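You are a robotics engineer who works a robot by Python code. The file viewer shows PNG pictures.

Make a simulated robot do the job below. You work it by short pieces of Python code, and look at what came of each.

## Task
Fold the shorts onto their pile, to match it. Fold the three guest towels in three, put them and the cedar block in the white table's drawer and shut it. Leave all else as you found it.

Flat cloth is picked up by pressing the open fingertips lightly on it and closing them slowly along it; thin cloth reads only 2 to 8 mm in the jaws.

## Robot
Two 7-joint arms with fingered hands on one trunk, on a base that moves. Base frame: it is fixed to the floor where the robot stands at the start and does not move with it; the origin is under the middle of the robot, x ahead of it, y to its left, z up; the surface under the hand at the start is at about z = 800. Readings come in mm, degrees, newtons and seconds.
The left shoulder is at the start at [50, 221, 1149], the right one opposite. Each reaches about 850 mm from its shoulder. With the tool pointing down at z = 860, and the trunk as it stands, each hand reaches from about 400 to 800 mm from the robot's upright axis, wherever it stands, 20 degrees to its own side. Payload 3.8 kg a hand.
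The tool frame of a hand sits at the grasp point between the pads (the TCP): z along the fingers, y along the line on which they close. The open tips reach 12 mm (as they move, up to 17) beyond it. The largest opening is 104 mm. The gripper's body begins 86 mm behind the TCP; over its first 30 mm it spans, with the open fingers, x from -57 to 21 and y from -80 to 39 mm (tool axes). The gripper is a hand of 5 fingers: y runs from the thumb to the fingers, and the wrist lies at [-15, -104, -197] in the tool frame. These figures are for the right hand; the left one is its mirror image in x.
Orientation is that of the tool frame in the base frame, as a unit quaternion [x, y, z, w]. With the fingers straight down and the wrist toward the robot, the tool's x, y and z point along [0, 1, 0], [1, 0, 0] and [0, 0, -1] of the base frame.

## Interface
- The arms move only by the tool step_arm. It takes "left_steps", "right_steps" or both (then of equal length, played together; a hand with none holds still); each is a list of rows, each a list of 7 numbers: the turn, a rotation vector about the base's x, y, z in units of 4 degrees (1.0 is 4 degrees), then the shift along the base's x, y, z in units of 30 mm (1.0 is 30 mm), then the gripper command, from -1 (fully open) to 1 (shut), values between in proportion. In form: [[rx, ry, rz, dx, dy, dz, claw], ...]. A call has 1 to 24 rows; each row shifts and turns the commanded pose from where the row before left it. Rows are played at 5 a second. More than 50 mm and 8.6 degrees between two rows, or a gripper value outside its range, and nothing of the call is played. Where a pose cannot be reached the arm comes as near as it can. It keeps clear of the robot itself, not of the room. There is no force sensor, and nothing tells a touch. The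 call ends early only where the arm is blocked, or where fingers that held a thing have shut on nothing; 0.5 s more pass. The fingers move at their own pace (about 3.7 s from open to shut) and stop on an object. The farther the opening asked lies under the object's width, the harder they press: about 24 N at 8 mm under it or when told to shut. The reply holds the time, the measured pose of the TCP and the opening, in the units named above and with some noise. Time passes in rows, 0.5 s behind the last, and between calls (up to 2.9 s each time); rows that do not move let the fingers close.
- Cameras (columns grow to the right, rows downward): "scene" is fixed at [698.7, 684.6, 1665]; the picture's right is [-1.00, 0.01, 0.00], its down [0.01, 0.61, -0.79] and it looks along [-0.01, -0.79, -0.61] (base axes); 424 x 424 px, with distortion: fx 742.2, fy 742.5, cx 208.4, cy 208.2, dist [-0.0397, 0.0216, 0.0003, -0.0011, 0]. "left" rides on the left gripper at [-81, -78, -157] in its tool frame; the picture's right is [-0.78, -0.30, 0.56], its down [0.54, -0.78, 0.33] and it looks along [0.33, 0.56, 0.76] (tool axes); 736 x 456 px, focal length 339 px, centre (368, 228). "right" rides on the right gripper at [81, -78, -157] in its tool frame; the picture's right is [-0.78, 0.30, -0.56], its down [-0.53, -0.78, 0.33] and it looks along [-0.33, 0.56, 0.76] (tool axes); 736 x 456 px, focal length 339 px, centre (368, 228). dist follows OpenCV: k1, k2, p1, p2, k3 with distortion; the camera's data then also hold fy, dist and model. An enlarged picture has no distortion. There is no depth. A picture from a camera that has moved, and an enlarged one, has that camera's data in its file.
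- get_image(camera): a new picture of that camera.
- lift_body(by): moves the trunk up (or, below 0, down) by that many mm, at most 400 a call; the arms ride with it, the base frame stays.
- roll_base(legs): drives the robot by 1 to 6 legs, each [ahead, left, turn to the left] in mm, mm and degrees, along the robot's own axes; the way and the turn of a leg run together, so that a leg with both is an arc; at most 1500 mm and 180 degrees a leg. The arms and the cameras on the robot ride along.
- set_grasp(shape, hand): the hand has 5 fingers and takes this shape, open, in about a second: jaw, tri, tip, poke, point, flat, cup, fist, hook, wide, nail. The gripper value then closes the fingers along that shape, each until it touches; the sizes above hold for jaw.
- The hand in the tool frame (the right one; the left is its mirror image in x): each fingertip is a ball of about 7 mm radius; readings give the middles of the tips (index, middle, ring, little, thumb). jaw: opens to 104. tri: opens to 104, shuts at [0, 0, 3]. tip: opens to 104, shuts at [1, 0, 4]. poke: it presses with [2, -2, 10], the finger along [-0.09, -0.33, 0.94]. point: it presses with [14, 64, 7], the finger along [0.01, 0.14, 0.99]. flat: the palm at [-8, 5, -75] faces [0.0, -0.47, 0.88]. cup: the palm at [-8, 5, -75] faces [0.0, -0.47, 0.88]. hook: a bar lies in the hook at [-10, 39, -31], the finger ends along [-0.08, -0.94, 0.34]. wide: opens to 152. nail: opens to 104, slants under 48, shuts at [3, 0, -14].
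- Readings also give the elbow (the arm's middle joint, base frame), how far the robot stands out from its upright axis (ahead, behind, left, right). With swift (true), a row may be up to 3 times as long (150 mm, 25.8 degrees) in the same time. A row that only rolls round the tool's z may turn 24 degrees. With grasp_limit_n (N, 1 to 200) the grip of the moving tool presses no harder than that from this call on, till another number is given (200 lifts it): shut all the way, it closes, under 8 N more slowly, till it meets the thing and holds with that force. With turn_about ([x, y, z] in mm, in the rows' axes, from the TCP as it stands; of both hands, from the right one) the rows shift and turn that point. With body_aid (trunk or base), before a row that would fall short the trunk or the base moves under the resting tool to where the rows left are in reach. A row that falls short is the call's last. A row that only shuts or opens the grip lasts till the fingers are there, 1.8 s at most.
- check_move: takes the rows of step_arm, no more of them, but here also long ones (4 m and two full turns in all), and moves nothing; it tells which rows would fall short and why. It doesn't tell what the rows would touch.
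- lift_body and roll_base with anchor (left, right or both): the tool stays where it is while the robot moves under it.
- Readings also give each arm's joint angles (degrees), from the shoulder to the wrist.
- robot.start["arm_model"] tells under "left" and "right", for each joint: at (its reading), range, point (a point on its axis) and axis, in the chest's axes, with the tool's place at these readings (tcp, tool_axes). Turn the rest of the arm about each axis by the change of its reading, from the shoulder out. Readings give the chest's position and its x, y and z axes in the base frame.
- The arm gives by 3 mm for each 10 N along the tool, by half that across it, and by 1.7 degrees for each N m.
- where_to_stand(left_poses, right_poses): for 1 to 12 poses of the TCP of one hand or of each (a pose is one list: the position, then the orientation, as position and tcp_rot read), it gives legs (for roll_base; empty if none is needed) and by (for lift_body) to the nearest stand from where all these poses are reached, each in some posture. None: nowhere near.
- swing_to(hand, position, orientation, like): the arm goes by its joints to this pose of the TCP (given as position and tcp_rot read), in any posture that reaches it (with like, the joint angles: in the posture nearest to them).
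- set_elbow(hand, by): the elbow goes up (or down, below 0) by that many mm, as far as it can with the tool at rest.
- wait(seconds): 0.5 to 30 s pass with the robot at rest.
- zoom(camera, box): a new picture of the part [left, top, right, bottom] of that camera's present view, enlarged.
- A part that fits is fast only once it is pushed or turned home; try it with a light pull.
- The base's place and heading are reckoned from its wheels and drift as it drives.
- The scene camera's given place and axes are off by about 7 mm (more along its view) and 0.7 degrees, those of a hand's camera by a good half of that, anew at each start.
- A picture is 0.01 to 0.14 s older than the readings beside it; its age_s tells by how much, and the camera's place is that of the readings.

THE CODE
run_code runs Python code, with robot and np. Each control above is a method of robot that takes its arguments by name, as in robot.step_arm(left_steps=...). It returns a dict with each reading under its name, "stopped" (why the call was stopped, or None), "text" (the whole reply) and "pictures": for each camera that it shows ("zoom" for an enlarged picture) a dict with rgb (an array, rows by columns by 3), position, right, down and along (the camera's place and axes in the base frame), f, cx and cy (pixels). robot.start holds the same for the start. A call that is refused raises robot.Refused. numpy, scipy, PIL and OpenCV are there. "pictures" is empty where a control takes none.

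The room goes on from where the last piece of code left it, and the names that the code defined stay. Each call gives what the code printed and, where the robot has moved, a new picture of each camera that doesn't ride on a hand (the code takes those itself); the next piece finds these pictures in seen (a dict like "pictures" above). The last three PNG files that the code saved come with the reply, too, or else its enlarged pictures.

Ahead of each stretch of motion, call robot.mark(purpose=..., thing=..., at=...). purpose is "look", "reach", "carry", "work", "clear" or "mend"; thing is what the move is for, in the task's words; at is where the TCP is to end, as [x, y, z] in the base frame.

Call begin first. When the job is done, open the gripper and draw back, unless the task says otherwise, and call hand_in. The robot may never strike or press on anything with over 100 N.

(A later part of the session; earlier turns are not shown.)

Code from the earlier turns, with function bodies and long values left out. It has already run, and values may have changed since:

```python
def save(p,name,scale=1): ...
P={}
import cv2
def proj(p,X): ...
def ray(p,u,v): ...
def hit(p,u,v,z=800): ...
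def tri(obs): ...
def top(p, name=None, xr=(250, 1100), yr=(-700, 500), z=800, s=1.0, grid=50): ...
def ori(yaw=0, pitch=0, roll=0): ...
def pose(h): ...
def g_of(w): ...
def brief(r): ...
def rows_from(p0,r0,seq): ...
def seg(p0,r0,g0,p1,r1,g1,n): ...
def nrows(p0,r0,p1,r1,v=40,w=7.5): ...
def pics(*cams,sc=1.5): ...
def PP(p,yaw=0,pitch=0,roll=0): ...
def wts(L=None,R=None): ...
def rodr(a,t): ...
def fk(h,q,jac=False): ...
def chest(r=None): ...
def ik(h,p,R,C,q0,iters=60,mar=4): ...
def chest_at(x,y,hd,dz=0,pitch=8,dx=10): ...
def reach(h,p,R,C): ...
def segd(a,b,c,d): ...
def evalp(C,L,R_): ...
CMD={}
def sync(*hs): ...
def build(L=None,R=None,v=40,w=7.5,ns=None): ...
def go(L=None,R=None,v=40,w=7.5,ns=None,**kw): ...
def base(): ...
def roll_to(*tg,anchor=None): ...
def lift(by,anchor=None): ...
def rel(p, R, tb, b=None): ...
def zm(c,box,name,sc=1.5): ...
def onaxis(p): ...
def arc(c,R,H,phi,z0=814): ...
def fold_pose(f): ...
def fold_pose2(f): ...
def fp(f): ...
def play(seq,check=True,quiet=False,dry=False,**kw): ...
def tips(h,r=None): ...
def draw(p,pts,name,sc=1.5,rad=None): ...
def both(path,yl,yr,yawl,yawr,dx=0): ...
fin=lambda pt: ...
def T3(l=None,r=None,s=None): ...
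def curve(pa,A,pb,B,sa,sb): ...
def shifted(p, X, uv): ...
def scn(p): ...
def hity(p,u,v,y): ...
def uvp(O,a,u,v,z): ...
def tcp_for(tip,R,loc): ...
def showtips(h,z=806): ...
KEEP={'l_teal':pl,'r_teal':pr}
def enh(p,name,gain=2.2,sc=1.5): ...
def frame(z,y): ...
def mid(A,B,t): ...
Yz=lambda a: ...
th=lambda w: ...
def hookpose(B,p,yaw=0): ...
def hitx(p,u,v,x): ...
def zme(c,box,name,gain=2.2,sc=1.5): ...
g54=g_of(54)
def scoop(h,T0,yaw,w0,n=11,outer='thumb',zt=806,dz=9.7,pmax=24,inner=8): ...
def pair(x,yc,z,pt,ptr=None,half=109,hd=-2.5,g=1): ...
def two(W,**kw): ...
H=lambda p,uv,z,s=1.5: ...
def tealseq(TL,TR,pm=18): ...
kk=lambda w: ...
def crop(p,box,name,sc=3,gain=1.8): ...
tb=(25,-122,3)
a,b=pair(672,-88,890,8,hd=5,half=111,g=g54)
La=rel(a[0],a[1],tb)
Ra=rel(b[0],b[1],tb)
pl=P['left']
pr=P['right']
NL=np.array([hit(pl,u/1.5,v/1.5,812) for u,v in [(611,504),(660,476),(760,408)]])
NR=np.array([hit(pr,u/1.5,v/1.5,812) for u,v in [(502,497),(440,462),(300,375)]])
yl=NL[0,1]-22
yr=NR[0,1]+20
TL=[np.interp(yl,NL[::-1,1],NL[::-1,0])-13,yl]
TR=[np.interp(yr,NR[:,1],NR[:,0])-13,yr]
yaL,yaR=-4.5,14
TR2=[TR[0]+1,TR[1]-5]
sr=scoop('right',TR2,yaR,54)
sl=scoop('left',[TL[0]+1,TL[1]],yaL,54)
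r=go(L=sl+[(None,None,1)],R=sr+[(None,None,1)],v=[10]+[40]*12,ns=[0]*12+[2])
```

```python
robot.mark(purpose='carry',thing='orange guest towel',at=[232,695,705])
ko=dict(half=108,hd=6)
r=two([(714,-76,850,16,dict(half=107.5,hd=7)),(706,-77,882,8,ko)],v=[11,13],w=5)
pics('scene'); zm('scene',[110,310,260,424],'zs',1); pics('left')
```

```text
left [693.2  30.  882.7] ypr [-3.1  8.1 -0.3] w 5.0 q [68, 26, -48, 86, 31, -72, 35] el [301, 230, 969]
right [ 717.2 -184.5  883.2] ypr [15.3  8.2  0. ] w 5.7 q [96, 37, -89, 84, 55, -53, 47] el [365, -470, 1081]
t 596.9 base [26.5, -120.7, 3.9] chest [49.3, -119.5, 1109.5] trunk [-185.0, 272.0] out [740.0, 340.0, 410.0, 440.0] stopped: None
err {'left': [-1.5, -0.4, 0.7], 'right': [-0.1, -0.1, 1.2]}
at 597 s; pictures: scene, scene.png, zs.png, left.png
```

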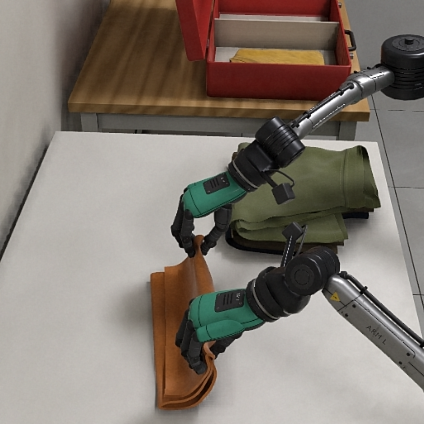

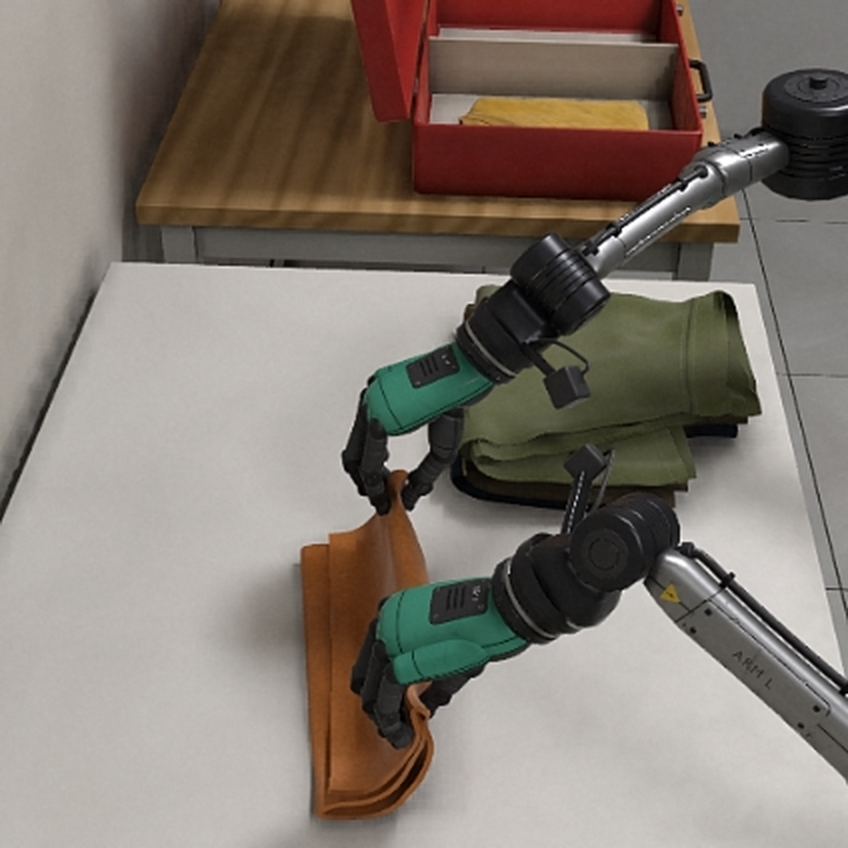

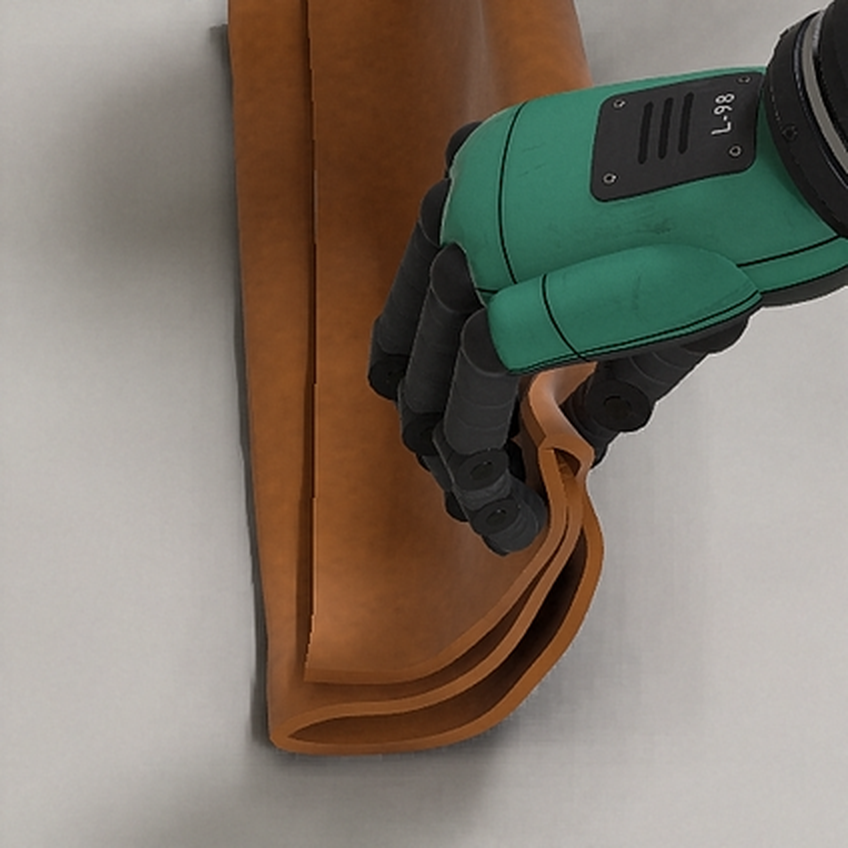

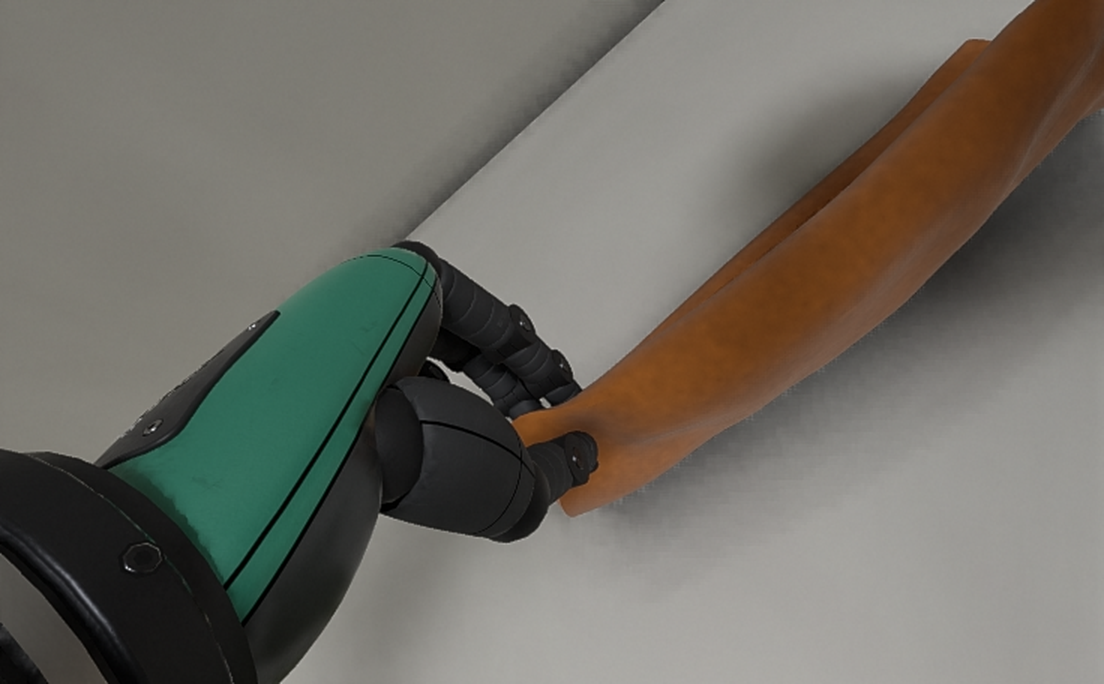

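```python
b=base(); cx,cy=b[:2]+Yz(b[2]).apply([480,40,0])[:2]; print(cx,cy)
kc=dict(half=108,hd=b[2])
r=two([(680,-74,930,4,dict(half=108,hd=5)),(610,-62,948,0,dict(half=108,hd=4.5)),(cx,cy,948,-6,kc)],v=[15,20,22],w=5)
if r and not r['stopped']:
    r=roll_to((-165,115,-2),(-168,560,-2))
    pics('left','right'); KEEP['l_o3']=P['left']; KEEP['r_o3']=P['right']; enh(P['left'],'left.png',1.4); enh(P['right'],'right.png',1.3)
```

```text
502.66784221448063 -48.14528932725668
left [494.3  59.8 948.3] ypr [-5.3 -5.9  0.1] w 3.6 q [62, 44, -37, 124, 52, -102, 44] el [246, 307, 981]
right [ 509.5 -156.1  949.2] ypr [12.8 -6.1 -0. ] w 2.9 q [106, 45, -86, 120, 69, -82, 68] el [344, -505, 1126]
t 600.3 base [26.5, -120.7, 3.9] chest [49.5, -119.5, 1110.0] trunk [-185.0, 272.0] out [540.0, 340.0, 490.0, 470.0] stopped: None
err {'left': [-1.0, 0.2, 0.3], 'right': [-0.5, -0.2, 1.2]}
left [312.9 698.8 947.6] ypr [-10.7  -6.   -0.1] w 3.6 q [62, 44, -37, 124, 52, -102, 44] el [88, 966, 981]
right [307.9 482.2 948.7] ypr [ 7.5 -6.2 -0.2] w 2.9 q [106, 45, -86, 120, 69, -82, 67] el [110, 148, 1126]
t 605.5 base [-175.5, 561.6, -1.1] chest [-146.8, 562.2, 1110.1] trunk [-185.0, 271.0] out [540.0, 380.0, 490.0, 460.0] stopped: None
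at 607 s; pictures: scene, left.png, right.png
```

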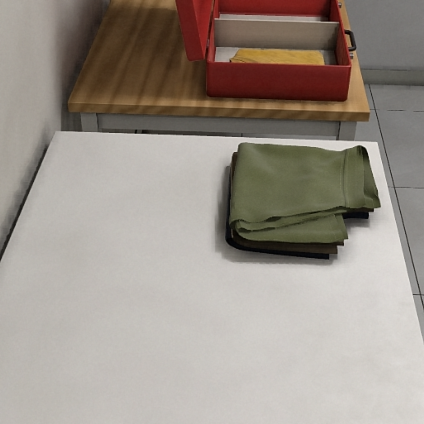

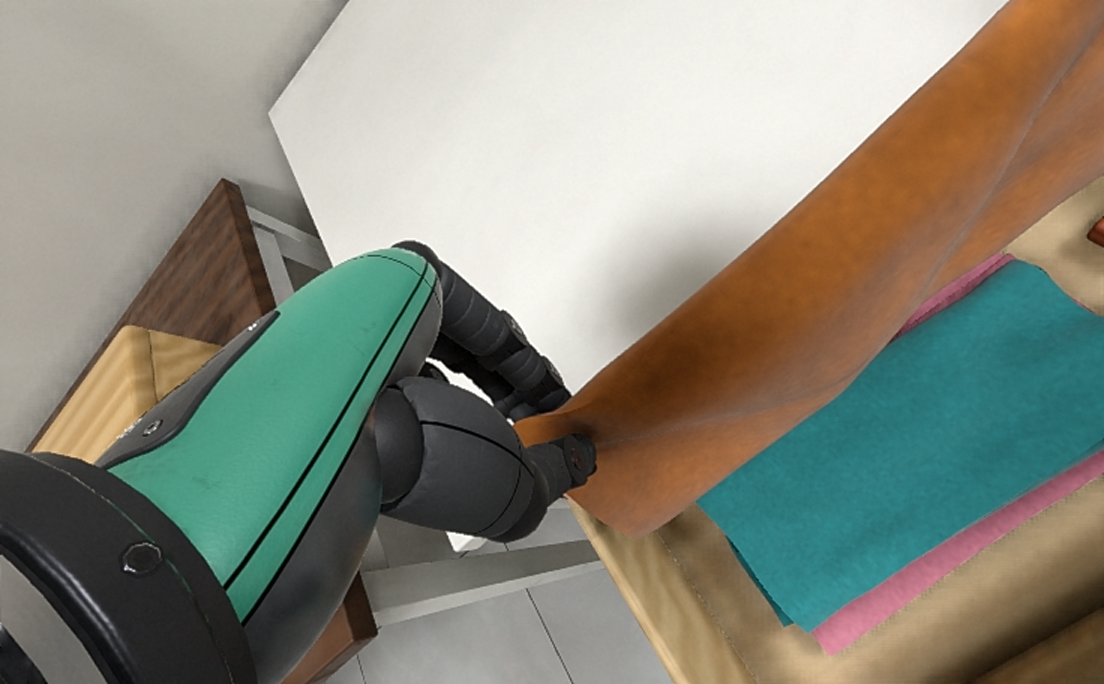

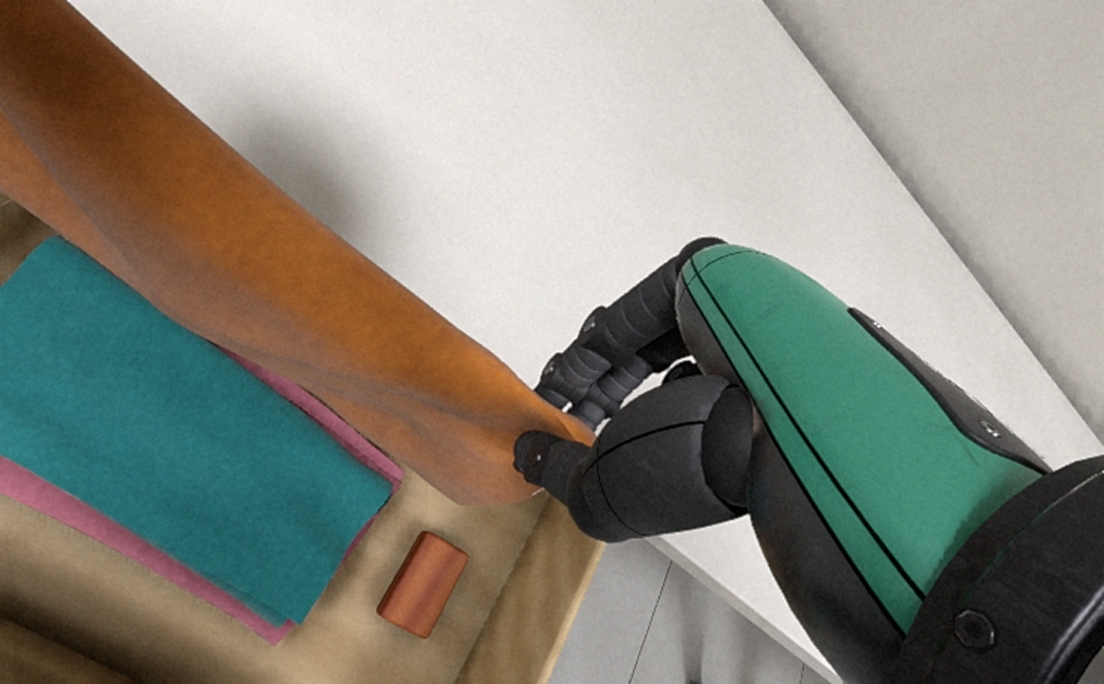

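```python
pl=P['left']; pr=P['right']; print(pl['position'],pr['position'])
print('bottom L',[hity(pl,635/1.5,537/1.5,y).round() for y in (715,725,735)])
print('bottom R',[hity(pr,465/1.5,505/1.5,y).round() for y in (470,460,450)])
print('teal',H(pl,[(697,501),(808,632),(1020,260)],688),H(pr,[(55,237),(392,487),(301,624)],688),'pink',H(pl,[(830,655),(1003,253)],665),H(pr,[(276,644),(404,468)],665))
print('edge',H(pr,[(655,538),(825,680)],802),H(pl,[(455,551)],802),'front floor',H(pl,[(985,683),(1103,610)],653),H(pr,[(0,615),(110,683)],653))
zme('left',[330,260,480,380],'za',2.2); zme('right',[270,235,420,355],'zb',1.9)
```

```text
[ 237.1  626.  1111.9] [ 236.1  552.2 1113.7]
bottom L [array([279., 715., 883.]), array([284., 725., 857.]), array([288., 735., 832.])]
bottom R [array([283., 470., 883.]), array([289., 460., 855.]), array([294., 450., 826.])]
teal [[307.0, 730.0], [197.0, 722.0], [301.0, 455.0]] [[310.0, 742.0], [301.0, 461.0], [195.0, 459.0]] pink [[178.0, 725.0], [315.0, 447.0]] [[175.0, 460.0], [323.0, 457.0]]
edge [[360.0, 296.0], [355.0, 71.0]] [[365.0, 873.0]] front floor [[123.0, 659.0], [125.0, 579.0]] [[123.0, 605.0], [117.0, 530.0]]
at 607 s; pictures: za.png, zb.png
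```

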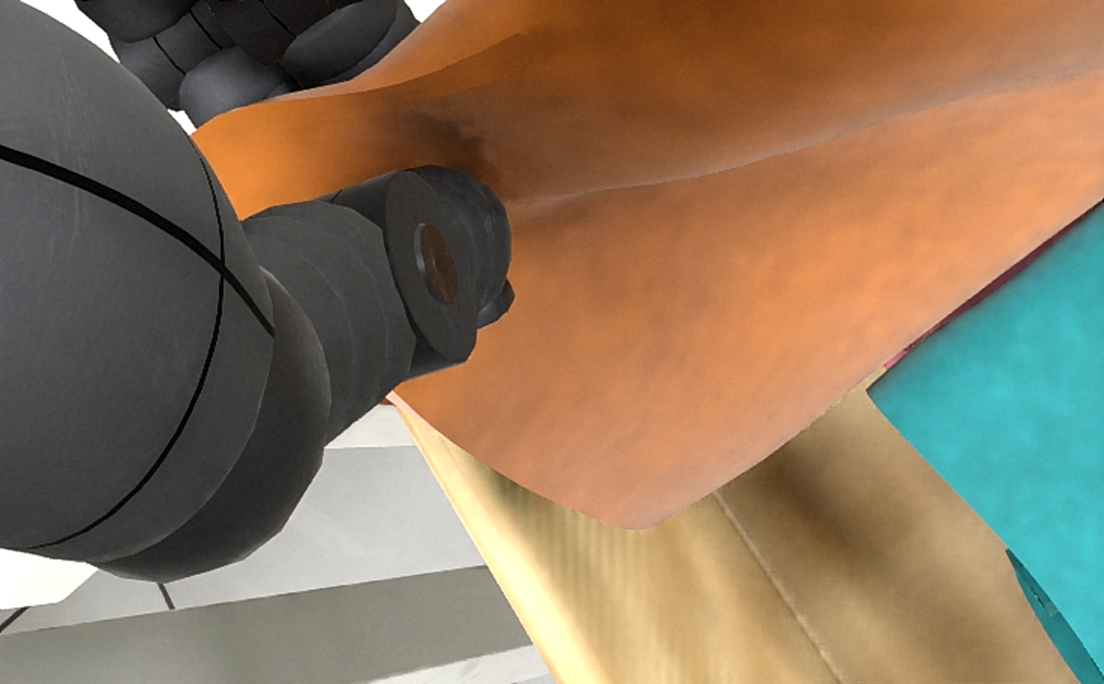

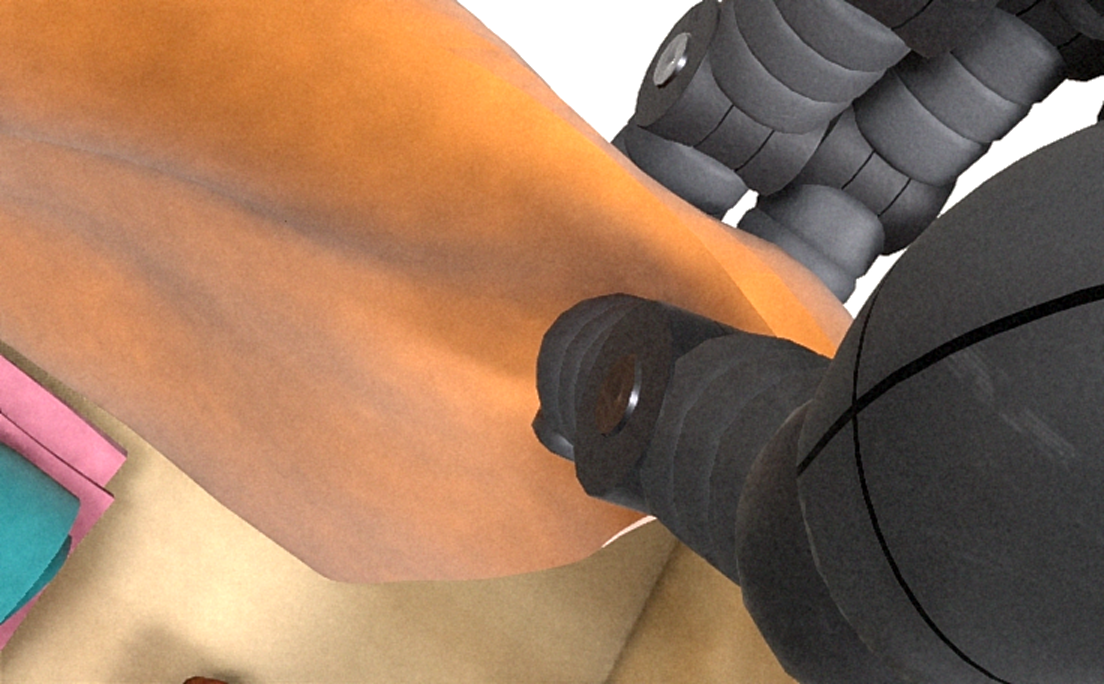

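```python
kq=dict(half=108,hd=-1.2)
robot.mark(purpose='carry',thing='orange guest towel',at=[214,702,716])
W=[(310,592,875,8,kq),(314,592,818,21,kq),(307,592,793,20,kq),(277,593,766,12,kq),(242,593,739,2,kq),(213,594,716,-8,kq)]
r=two(W,v=[22,17,11,12,12,11],w=5)
pics('left','right'); KEEP['l_o4']=P['left']; KEEP['r_o4']=P['right']; enh(P['left'],'left.png',1.4); enh(P['right'],'right.png',1.3)
```

```text
left [214.4 698.4 716.6] ypr [-10.3  -7.9  -0.1] w 3.4 q [26, 56, -49, 132, 23, -75, 54] el [-32, 1007, 931]
right [210.4 483.2 716.5] ypr [ 7.7 -7.8  0.2] w 2.8 q [82, 46, -106, 128, 30, -72, 88] el [93, 145, 1020]
t 611.6 base [-176.8, 559.6, -1.1] chest [-147.2, 559.2, 1109.1] trunk [-185.0, 271.0] out [440.0, 380.0, 520.0, 470.0] stopped: None
err {'left': [-0.9, -3.6, 0.6], 'right': [-0.3, -2.8, 0.5]}
at 612 s; pictures: scene, left.png, right.png
```

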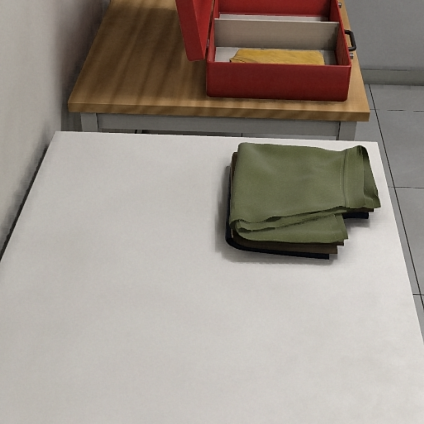

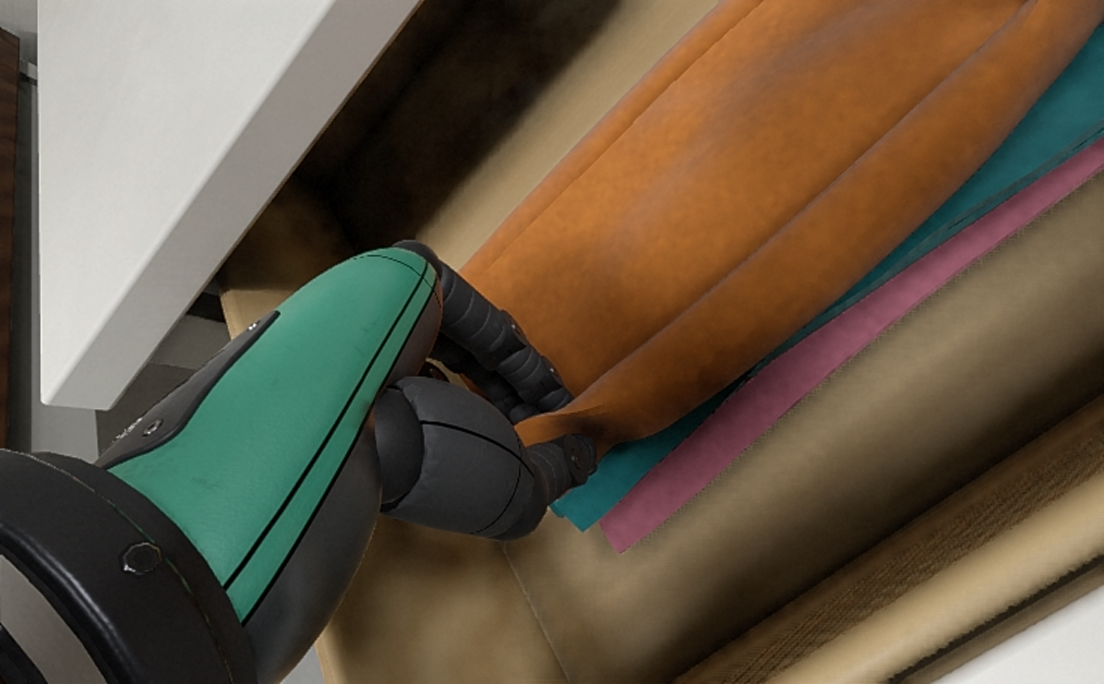

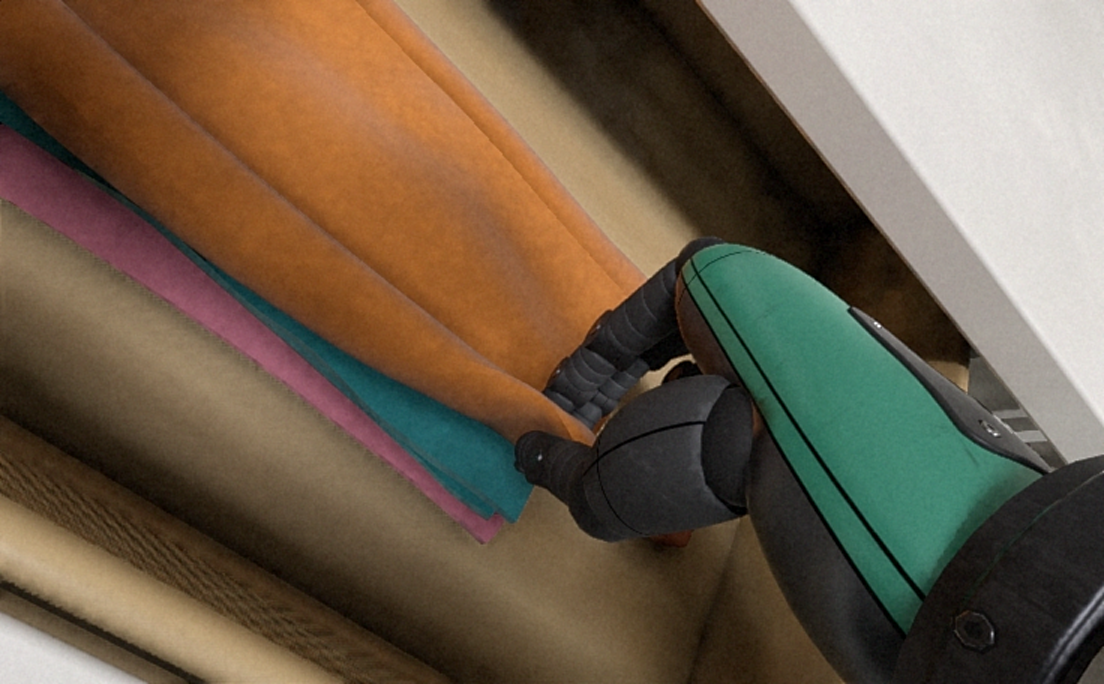

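```python
pl=P['left']; pr=P['right']
print('far',H(pl,[(470,262),(715,2)],705),H(pr,[(640,270),(400,2)],705),'pink near',H(pl,[(620,553)],665),H(pr,[(484,544)],665))
kk=lambda w: dict(half=108,hd=-1.2,g=g_of(w))
robot.mark(purpose='clear',thing='orange guest towel',at=[250,700,830])
W=[(208,594,716,-9,kk(26)),(203,594,721,-11,kk(50)),(208,594,745,-12,kk(52)),(245,592,830,-15,kk(52))]
r=two(W,v=[18,18,14,28],ns=[5,5,0,0])
pics('left','right'); KEEP['l_o5']=P['left']; KEEP['r_o5']=P['right']; enh(P['left'],'left.png',1.4); enh(P['right'],'right.png',1.3)
```

```text
far [[317.0, 692.0], [315.0, 539.0]] [[312.0, 480.0], [324.0, 636.0]] pink near [[176.0, 723.0]] [[173.0, 462.0]]
left [246.1 696.6 830.4] ypr [-10.3 -15.1  -0.1] w 50.9 q [45, 49, -41, 131, 46, -97, 48] el [33, 984, 943]
right [242.2 481.3 828.6] ypr [  7.7 -15.    0.5] w 50.6 q [95, 46, -94, 126, 60, -79, 75] el [105, 143, 1076]
t 616.1 base [-176.8, 559.6, -1.1] chest [-147.4, 559.1, 1109.3] trunk [-185.0, 271.0] out [490.0, 380.0, 500.0, 470.0] stopped: None
err {'left': [-1.2, -3.4, 0.4], 'right': [-0.5, -2.7, -1.4]}
at 616 s; pictures: scene, left.png, right.png
```

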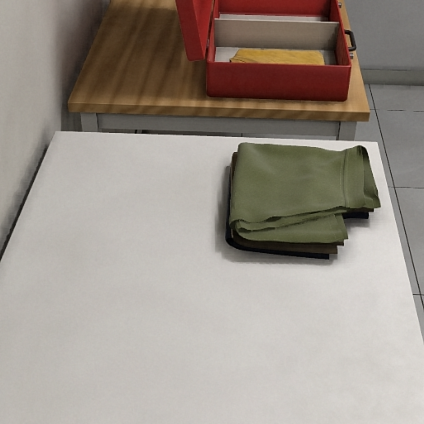

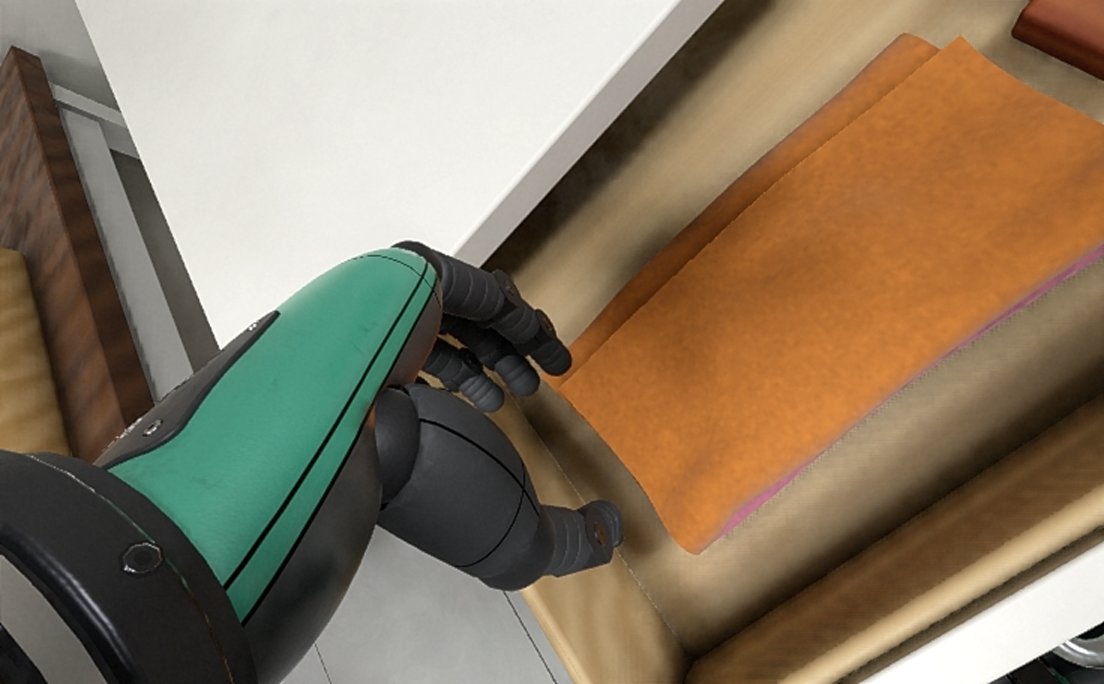

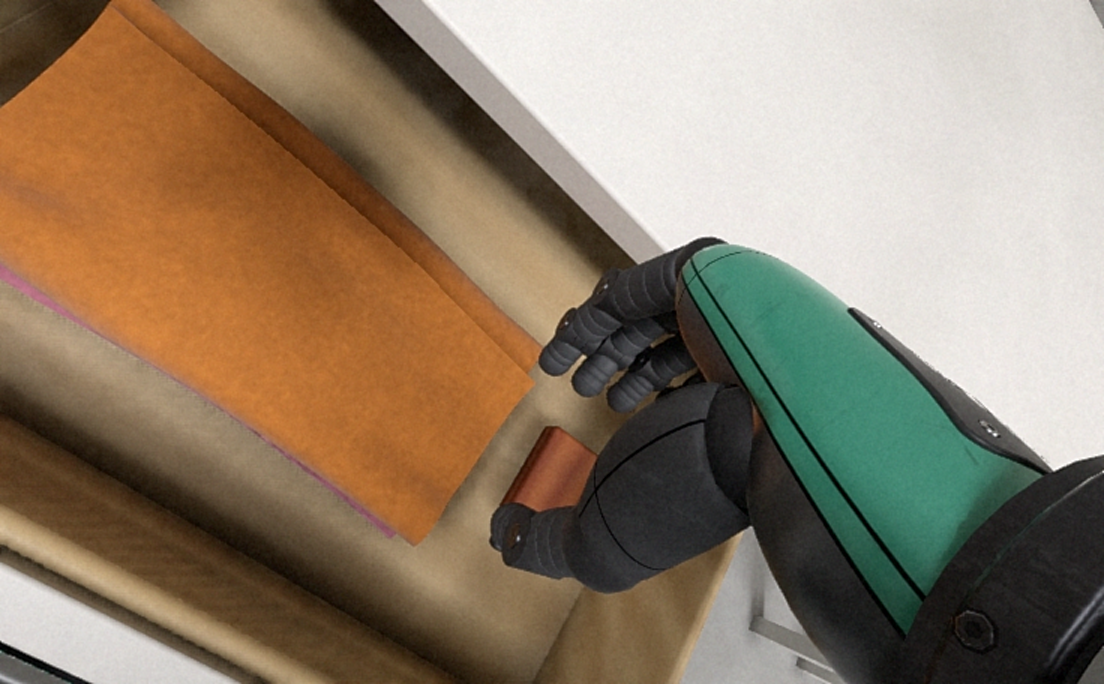

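```python
pl=P['left']; pr=P['right']
print('orange',H(pl,[(697,553),(548,385),(905,34)],703),H(pr,[(414,545),(545,352)],703))
robot.mark(purpose='clear',thing='orange guest towel',at=[285,345,825])
r=go(R=[([285,345,825],ori(52,16),g_of(30))],v=24,w=7.5)
if r:
    pics('right'); KEEP['r_o6']=P['right']; enh(P['right'],'right.png',1.3); zme('right',[40,150,290,280],'za',1.5,1.7)
```

```text
orange [[179.0, 722.0], [311.0, 734.0], [316.0, 459.0]] [[178.0, 460.0], [317.0, 461.0]]
left [246.  696.6 830.4] ypr [-10.3 -15.1  -0.1] w 50.9 q [45, 49, -41, 131, 46, -97, 48] el [33, 984, 943]
right [283.8 342.8 824.2] ypr [52.1 16.   0.2] w 32.0 q [87, 85, -96, 121, 110, -24, -38] el [-67, 48, 1086]
t 618.9 base [-176.8, 559.6, -1.1] chest [-147.5, 559.1, 1109.3] trunk [-185.0, 271.0] out [520.0, 380.0, 500.0, 580.0] stopped: None
err {'right': [-1.2, -2.2, -0.8]}
at 619 s; pictures: scene, right.png, za.png
```

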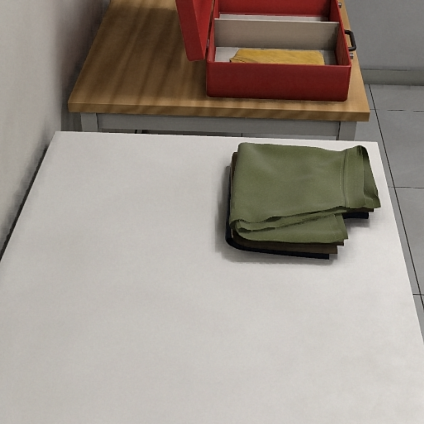

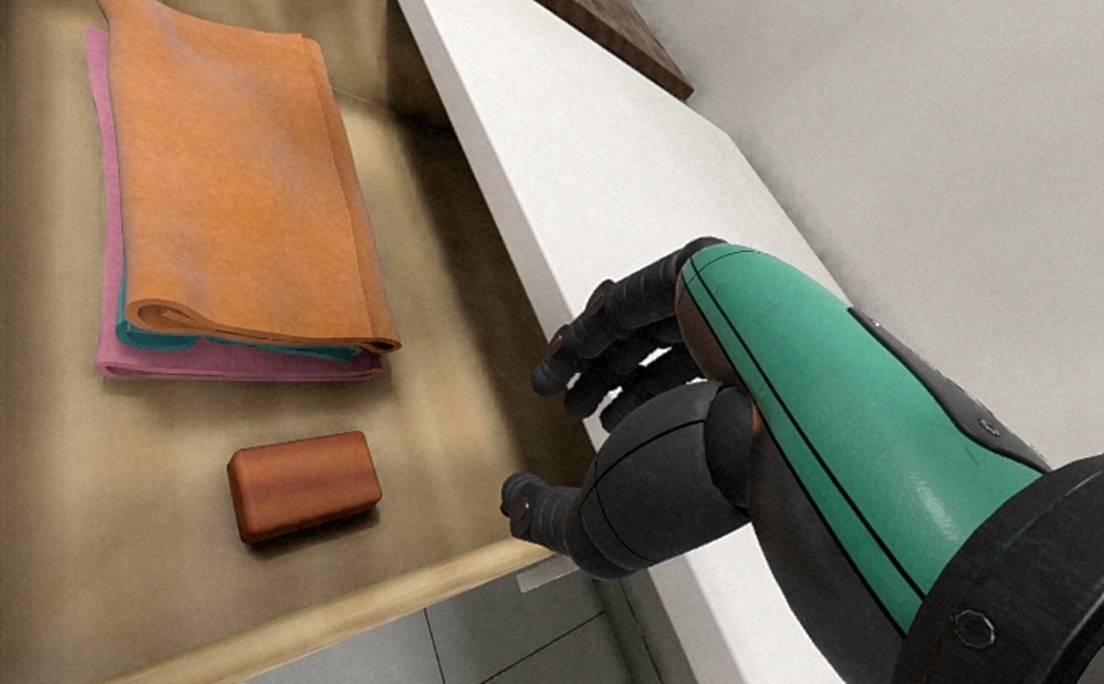

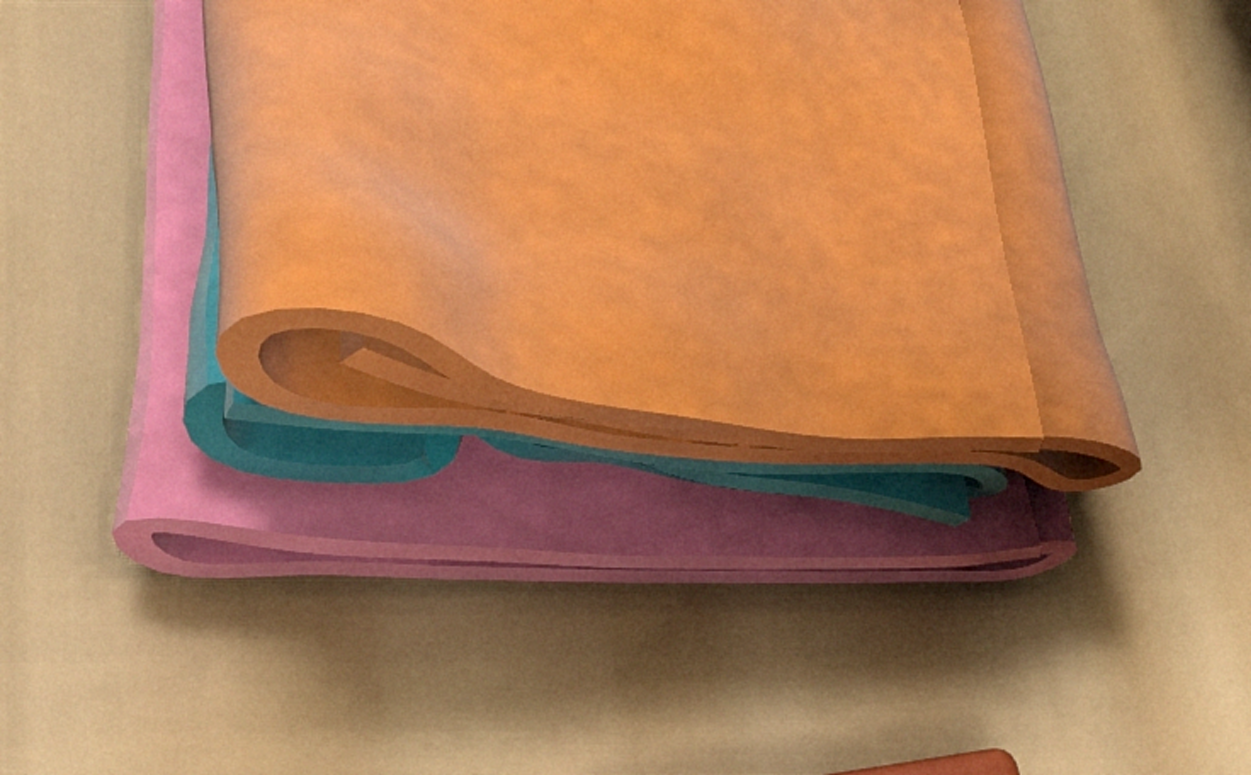

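```python
pr=P['right']; print('stack top',[hity(pr,u/1.5,v/1.5,y).round() for u,v,y in [(150,298,461),(300,36,735),(400,346,461)]])
g15=g_of(16)
path=[([262,780,822],ori(-14,10),g_of(34)),([240,850,815],ori(-18,32),g15),([150,840,812],ori(-18,52),g15),([68,790,800],ori(-18,64),g15),([68,762,722],ori(-18,66),g15)]
ok=go(L=path+[([200,756,718],ori(-14,66),g15),([378,748,718],ori(-10,66),g15)],dry=True)
if ok:
    robot.mark(purpose='reach',thing="white table's drawer",at=[68,762,722])
    r=go(L=path,v=[35,35,35,35,22])
    pics('left'); KEEP['l_s1']=P['left']; enh(P['left'],'left.png',1.4); print(tips('left').round())
```

```text
stack top [array([184., 461., 735.]), array([295., 735., 727.]), array([317., 461., 700.])]
CHECK n=25 ['every row is in reach']
left [ 67.5 759.9 721.8] ypr [-18.3  66.1   0.3] w 15.7 q [19, 68, -105, 111, -111, -96, 137] el [-88, 1039, 966]
right [284.1 343.  825. ] ypr [52.1 16.   0.2] w 32.0 q [87, 85, -96, 121, 109, -24, -38] el [-67, 48, 1086]
t 623.5 base [-176.8, 559.6, -1.1] chest [-148.0, 559.2, 1110.0] trunk [-185.0, 271.0] out [520.0, 380.0, 550.0, 580.0] stopped: None
err {'left': [-0.5, -2.1, -0.2]}
[[ 74. 752. 734.]
 [ 79. 768. 734.]
 [ 83. 785. 735.]
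 [ 77. 801. 744.]
 [ 64. 761. 707.]]
at 623 s; pictures: scene, left.png
```

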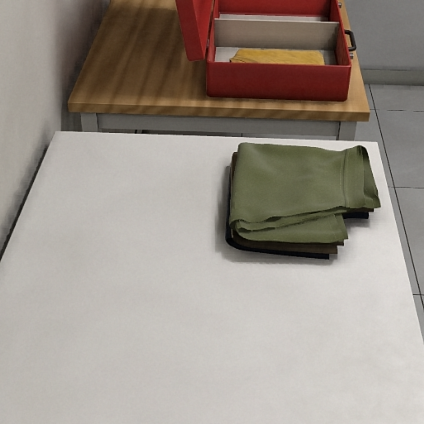

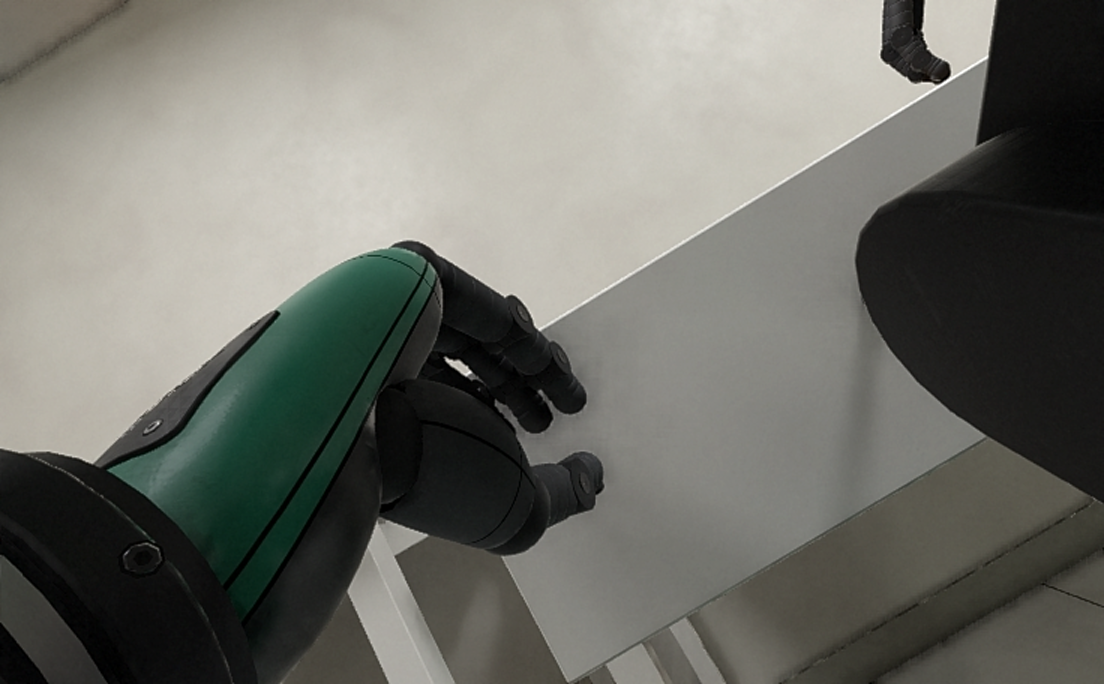

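```python
pl=P['left']; print('left edge',hitx(pl,505/1.5,560/1.5,112).round(),hitx(pl,568/1.5,683/1.5,112).round())
robot.mark(purpose='work',thing="white table's drawer",at=[368,738,718])
Rs=ori(-9,66)
r=go(L=[([100,750,719],ori(-15,66),g15),([200,745,718],ori(-11,66),g15),([345,739,718],Rs,g15)],v=[9,15,15])
e0=(pose('left')[0]-CMD['left'][0])[0]
if r and not r['stopped']:
    for x in [358,367,375,382]:
        r=go(L=[([x,738.5,718],Rs,g15)],v=6,quiet=True); e=pose('left')[0]-CMD['left'][0]; print(x,e.round(1),tips('left')[:3,0].round(1))
        if r['stopped'] or e[0]<e0-3.5: break
pics('left'); KEEP['l_s2']=P['left']; enh(P['left'],'left.png',1.5)
```

```text
left edge [112. 812. 687.] [112. 812. 631.]
left [341.8 737.7 718.9] ypr [-8.6 66.3 -0.5] w 14.8 q [40, 53, -89, 96, -85, -72, 139] el [-2, 992, 927]
right [283.7 343.2 825.3] ypr [52.1 16.   0.2] w 32.0 q [87, 85, -96, 121, 109, -24, -38] el [-67, 48, 1086]
t 628.0 base [-176.8, 559.6, -1.1] chest [-148.4, 559.5, 1110.2] trunk [-185.0, 271.0] out [530.0, 380.0, 500.0, 580.0] stopped: None
err {'left': [-3.2, -1.3, 0.9]}
358 [-3.8 -2.   1.1] [362.  364.5 365.2]
367 [-9.3 -3.2  2.5] [365.9 367.2 367.1]
at 630 s; pictures: scene, left.png
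```

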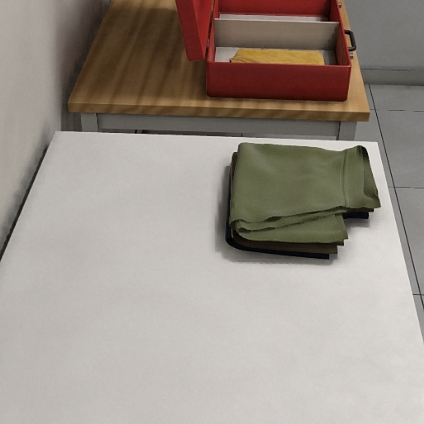

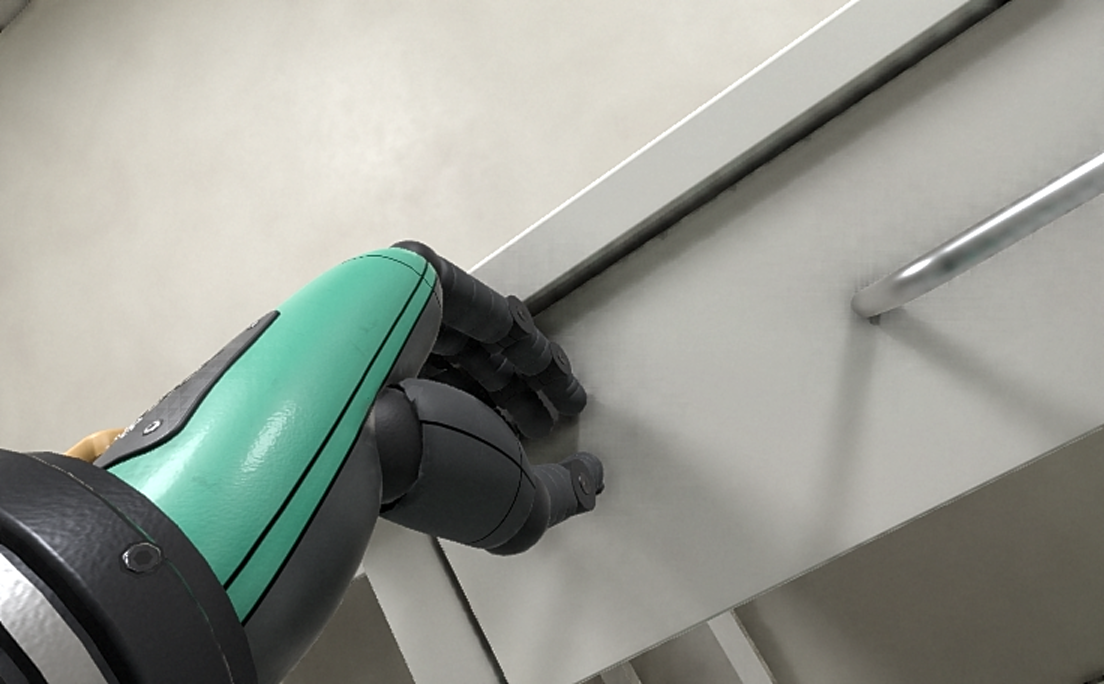

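```python
def edgeprof(p,y,x0,name=None):
    zs_=np.arange(610,830,0.25); pts=np.stack([np.full_like(zs_,x0),np.full_like(zs_,y),zs_],-1)
    g=cv2.cvtColor(np.asarray(p['rgb']).astype(np.uint8),cv2.COLOR_RGB2GRAY).astype(np.float32); acc=0
    for dy in range(-12,13,2):
        uv=proj(p,pts+[dy*0.025,dy,0]).astype(np.float32); acc=acc+cv2.remap(g,uv[None,:,0],uv[None,:,1],cv2.INTER_LINEAR)[0]
    from scipy.ndimage import gaussian_filter1d
    from scipy.signal import find_peaks
    d=gaussian_filter1d(acc/13,2,order=1); k,_=find_peaks(np.abs(d),height=0.7)
    return [(float(zs_[i]),round(float(d[i]),1)) for i in k]
for k,y,x0 in [('l_d3',400,368),('l_d2',400,368),('l_s2',665,372)]:
    print(k,np.round(KEEP[k]['position']),edgeprof(KEEP[k],y,x0))
zme('left',[230,330,400,456],'za',1.8); zme('left',[400,30,600,230],'zb',1.6)
crop(KEEP['l_d1'],(190,380,330,456),'zr.png',6,1.6)
```

```text
l_d3 [156. 470. 677.] [(637.0, 6.8), (755.5, -1.9), (767.0, -4.9), (770.75, 2.4), (773.25, 1.8), (776.5, 7.1), (800.25, 5.8), (802.0, -4.0)]
l_d2 [ 98. 454. 752.] [(637.75, 7.8), (752.5, -0.8), (756.0, -1.6), (764.75, -0.7), (767.5, -3.4), (772.25, 4.9), (774.5, 8.9), (798.25, 7.0), (800.25, -6.4)]
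l_s2 [172. 682. 710.] [(637.25, 6.8), (752.0, -0.9), (755.75, -1.9), (764.5, -1.1), (767.25, -5.3), (770.75, 2.7), (772.75, 3.8), (775.75, 9.3), (799.75, 7.7), (801.25, -6.6)]
at 630 s; pictures: za.png, zb.png, zr.png
```

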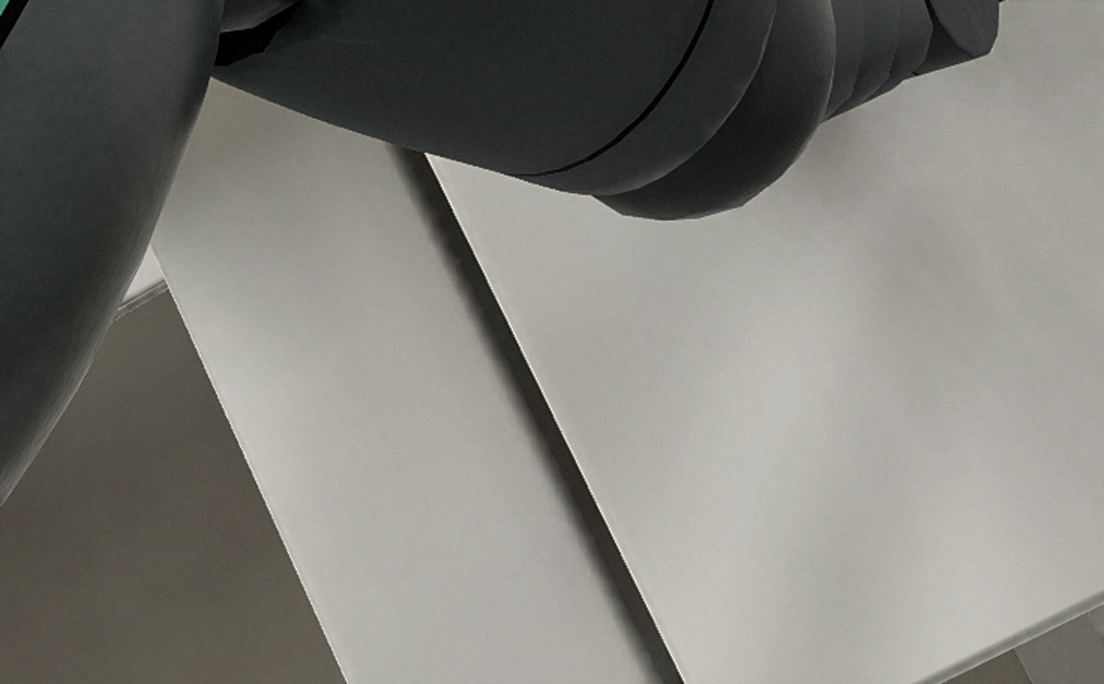

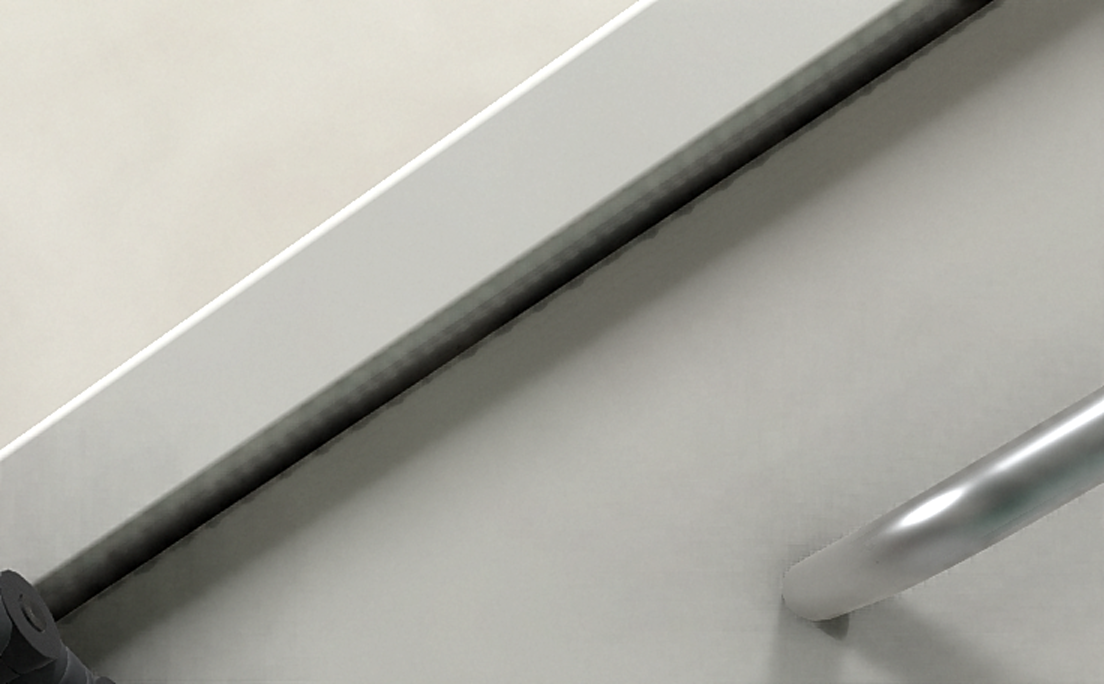

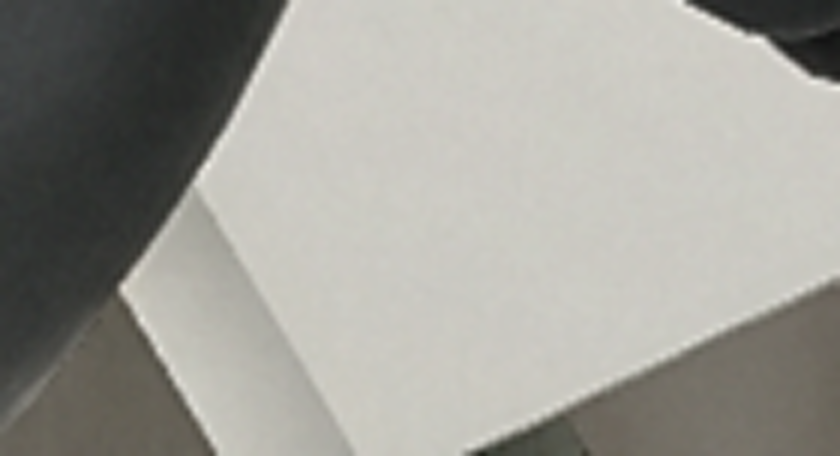

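```python
robot.mark(purpose='clear',thing="white table's drawer",at=[250,775,735])
r=go(L=[([335,740,718],Rs,g_of(28)),([250,775,735],ori(-10,60),-1)],R=[([280,338,832],ori(48,15),g_of(44)),([255,310,850],ori(30,8),-1)],v=14,ns=[3,13])
pics('left','right','scene'); KEEP['l_end']=P['left']
print(edgeprof(P['left'],640,371.4))
zm('scene',[205,120,400,290],'zs',1)
```

```text
left [250.1 772.8 735.8] ypr [-9.7 60.2 -0.3] w 101.8 q [34, 69, -93, 114, -86, -75, 136] el [-48, 1040, 980]
right [254.3 307.  850.5] ypr [30.   7.9  0.1] w 103.0 q [89, 95, -93, 135, 68, -35, 17] el [-115, 44, 1100]
t 633.7 base [-176.8, 559.6, -1.1] chest [-147.8, 559.3, 1109.6] trunk [-185.0, 271.0] out [510.0, 380.0, 550.0, 580.0] stopped: None
err {'left': [0.1, -2.2, 0.8], 'right': [-0.7, -3.0, 0.5]}
[(638.0, 7.5), (752.5, -0.8), (756.25, -1.9), (767.75, -3.0), (769.5, 1.7), (772.75, 4.4), (774.75, 7.9), (798.5, 7.1), (800.5, -7.2)]
at 634 s; pictures: scene, right.png, scene.png, zs.png
```

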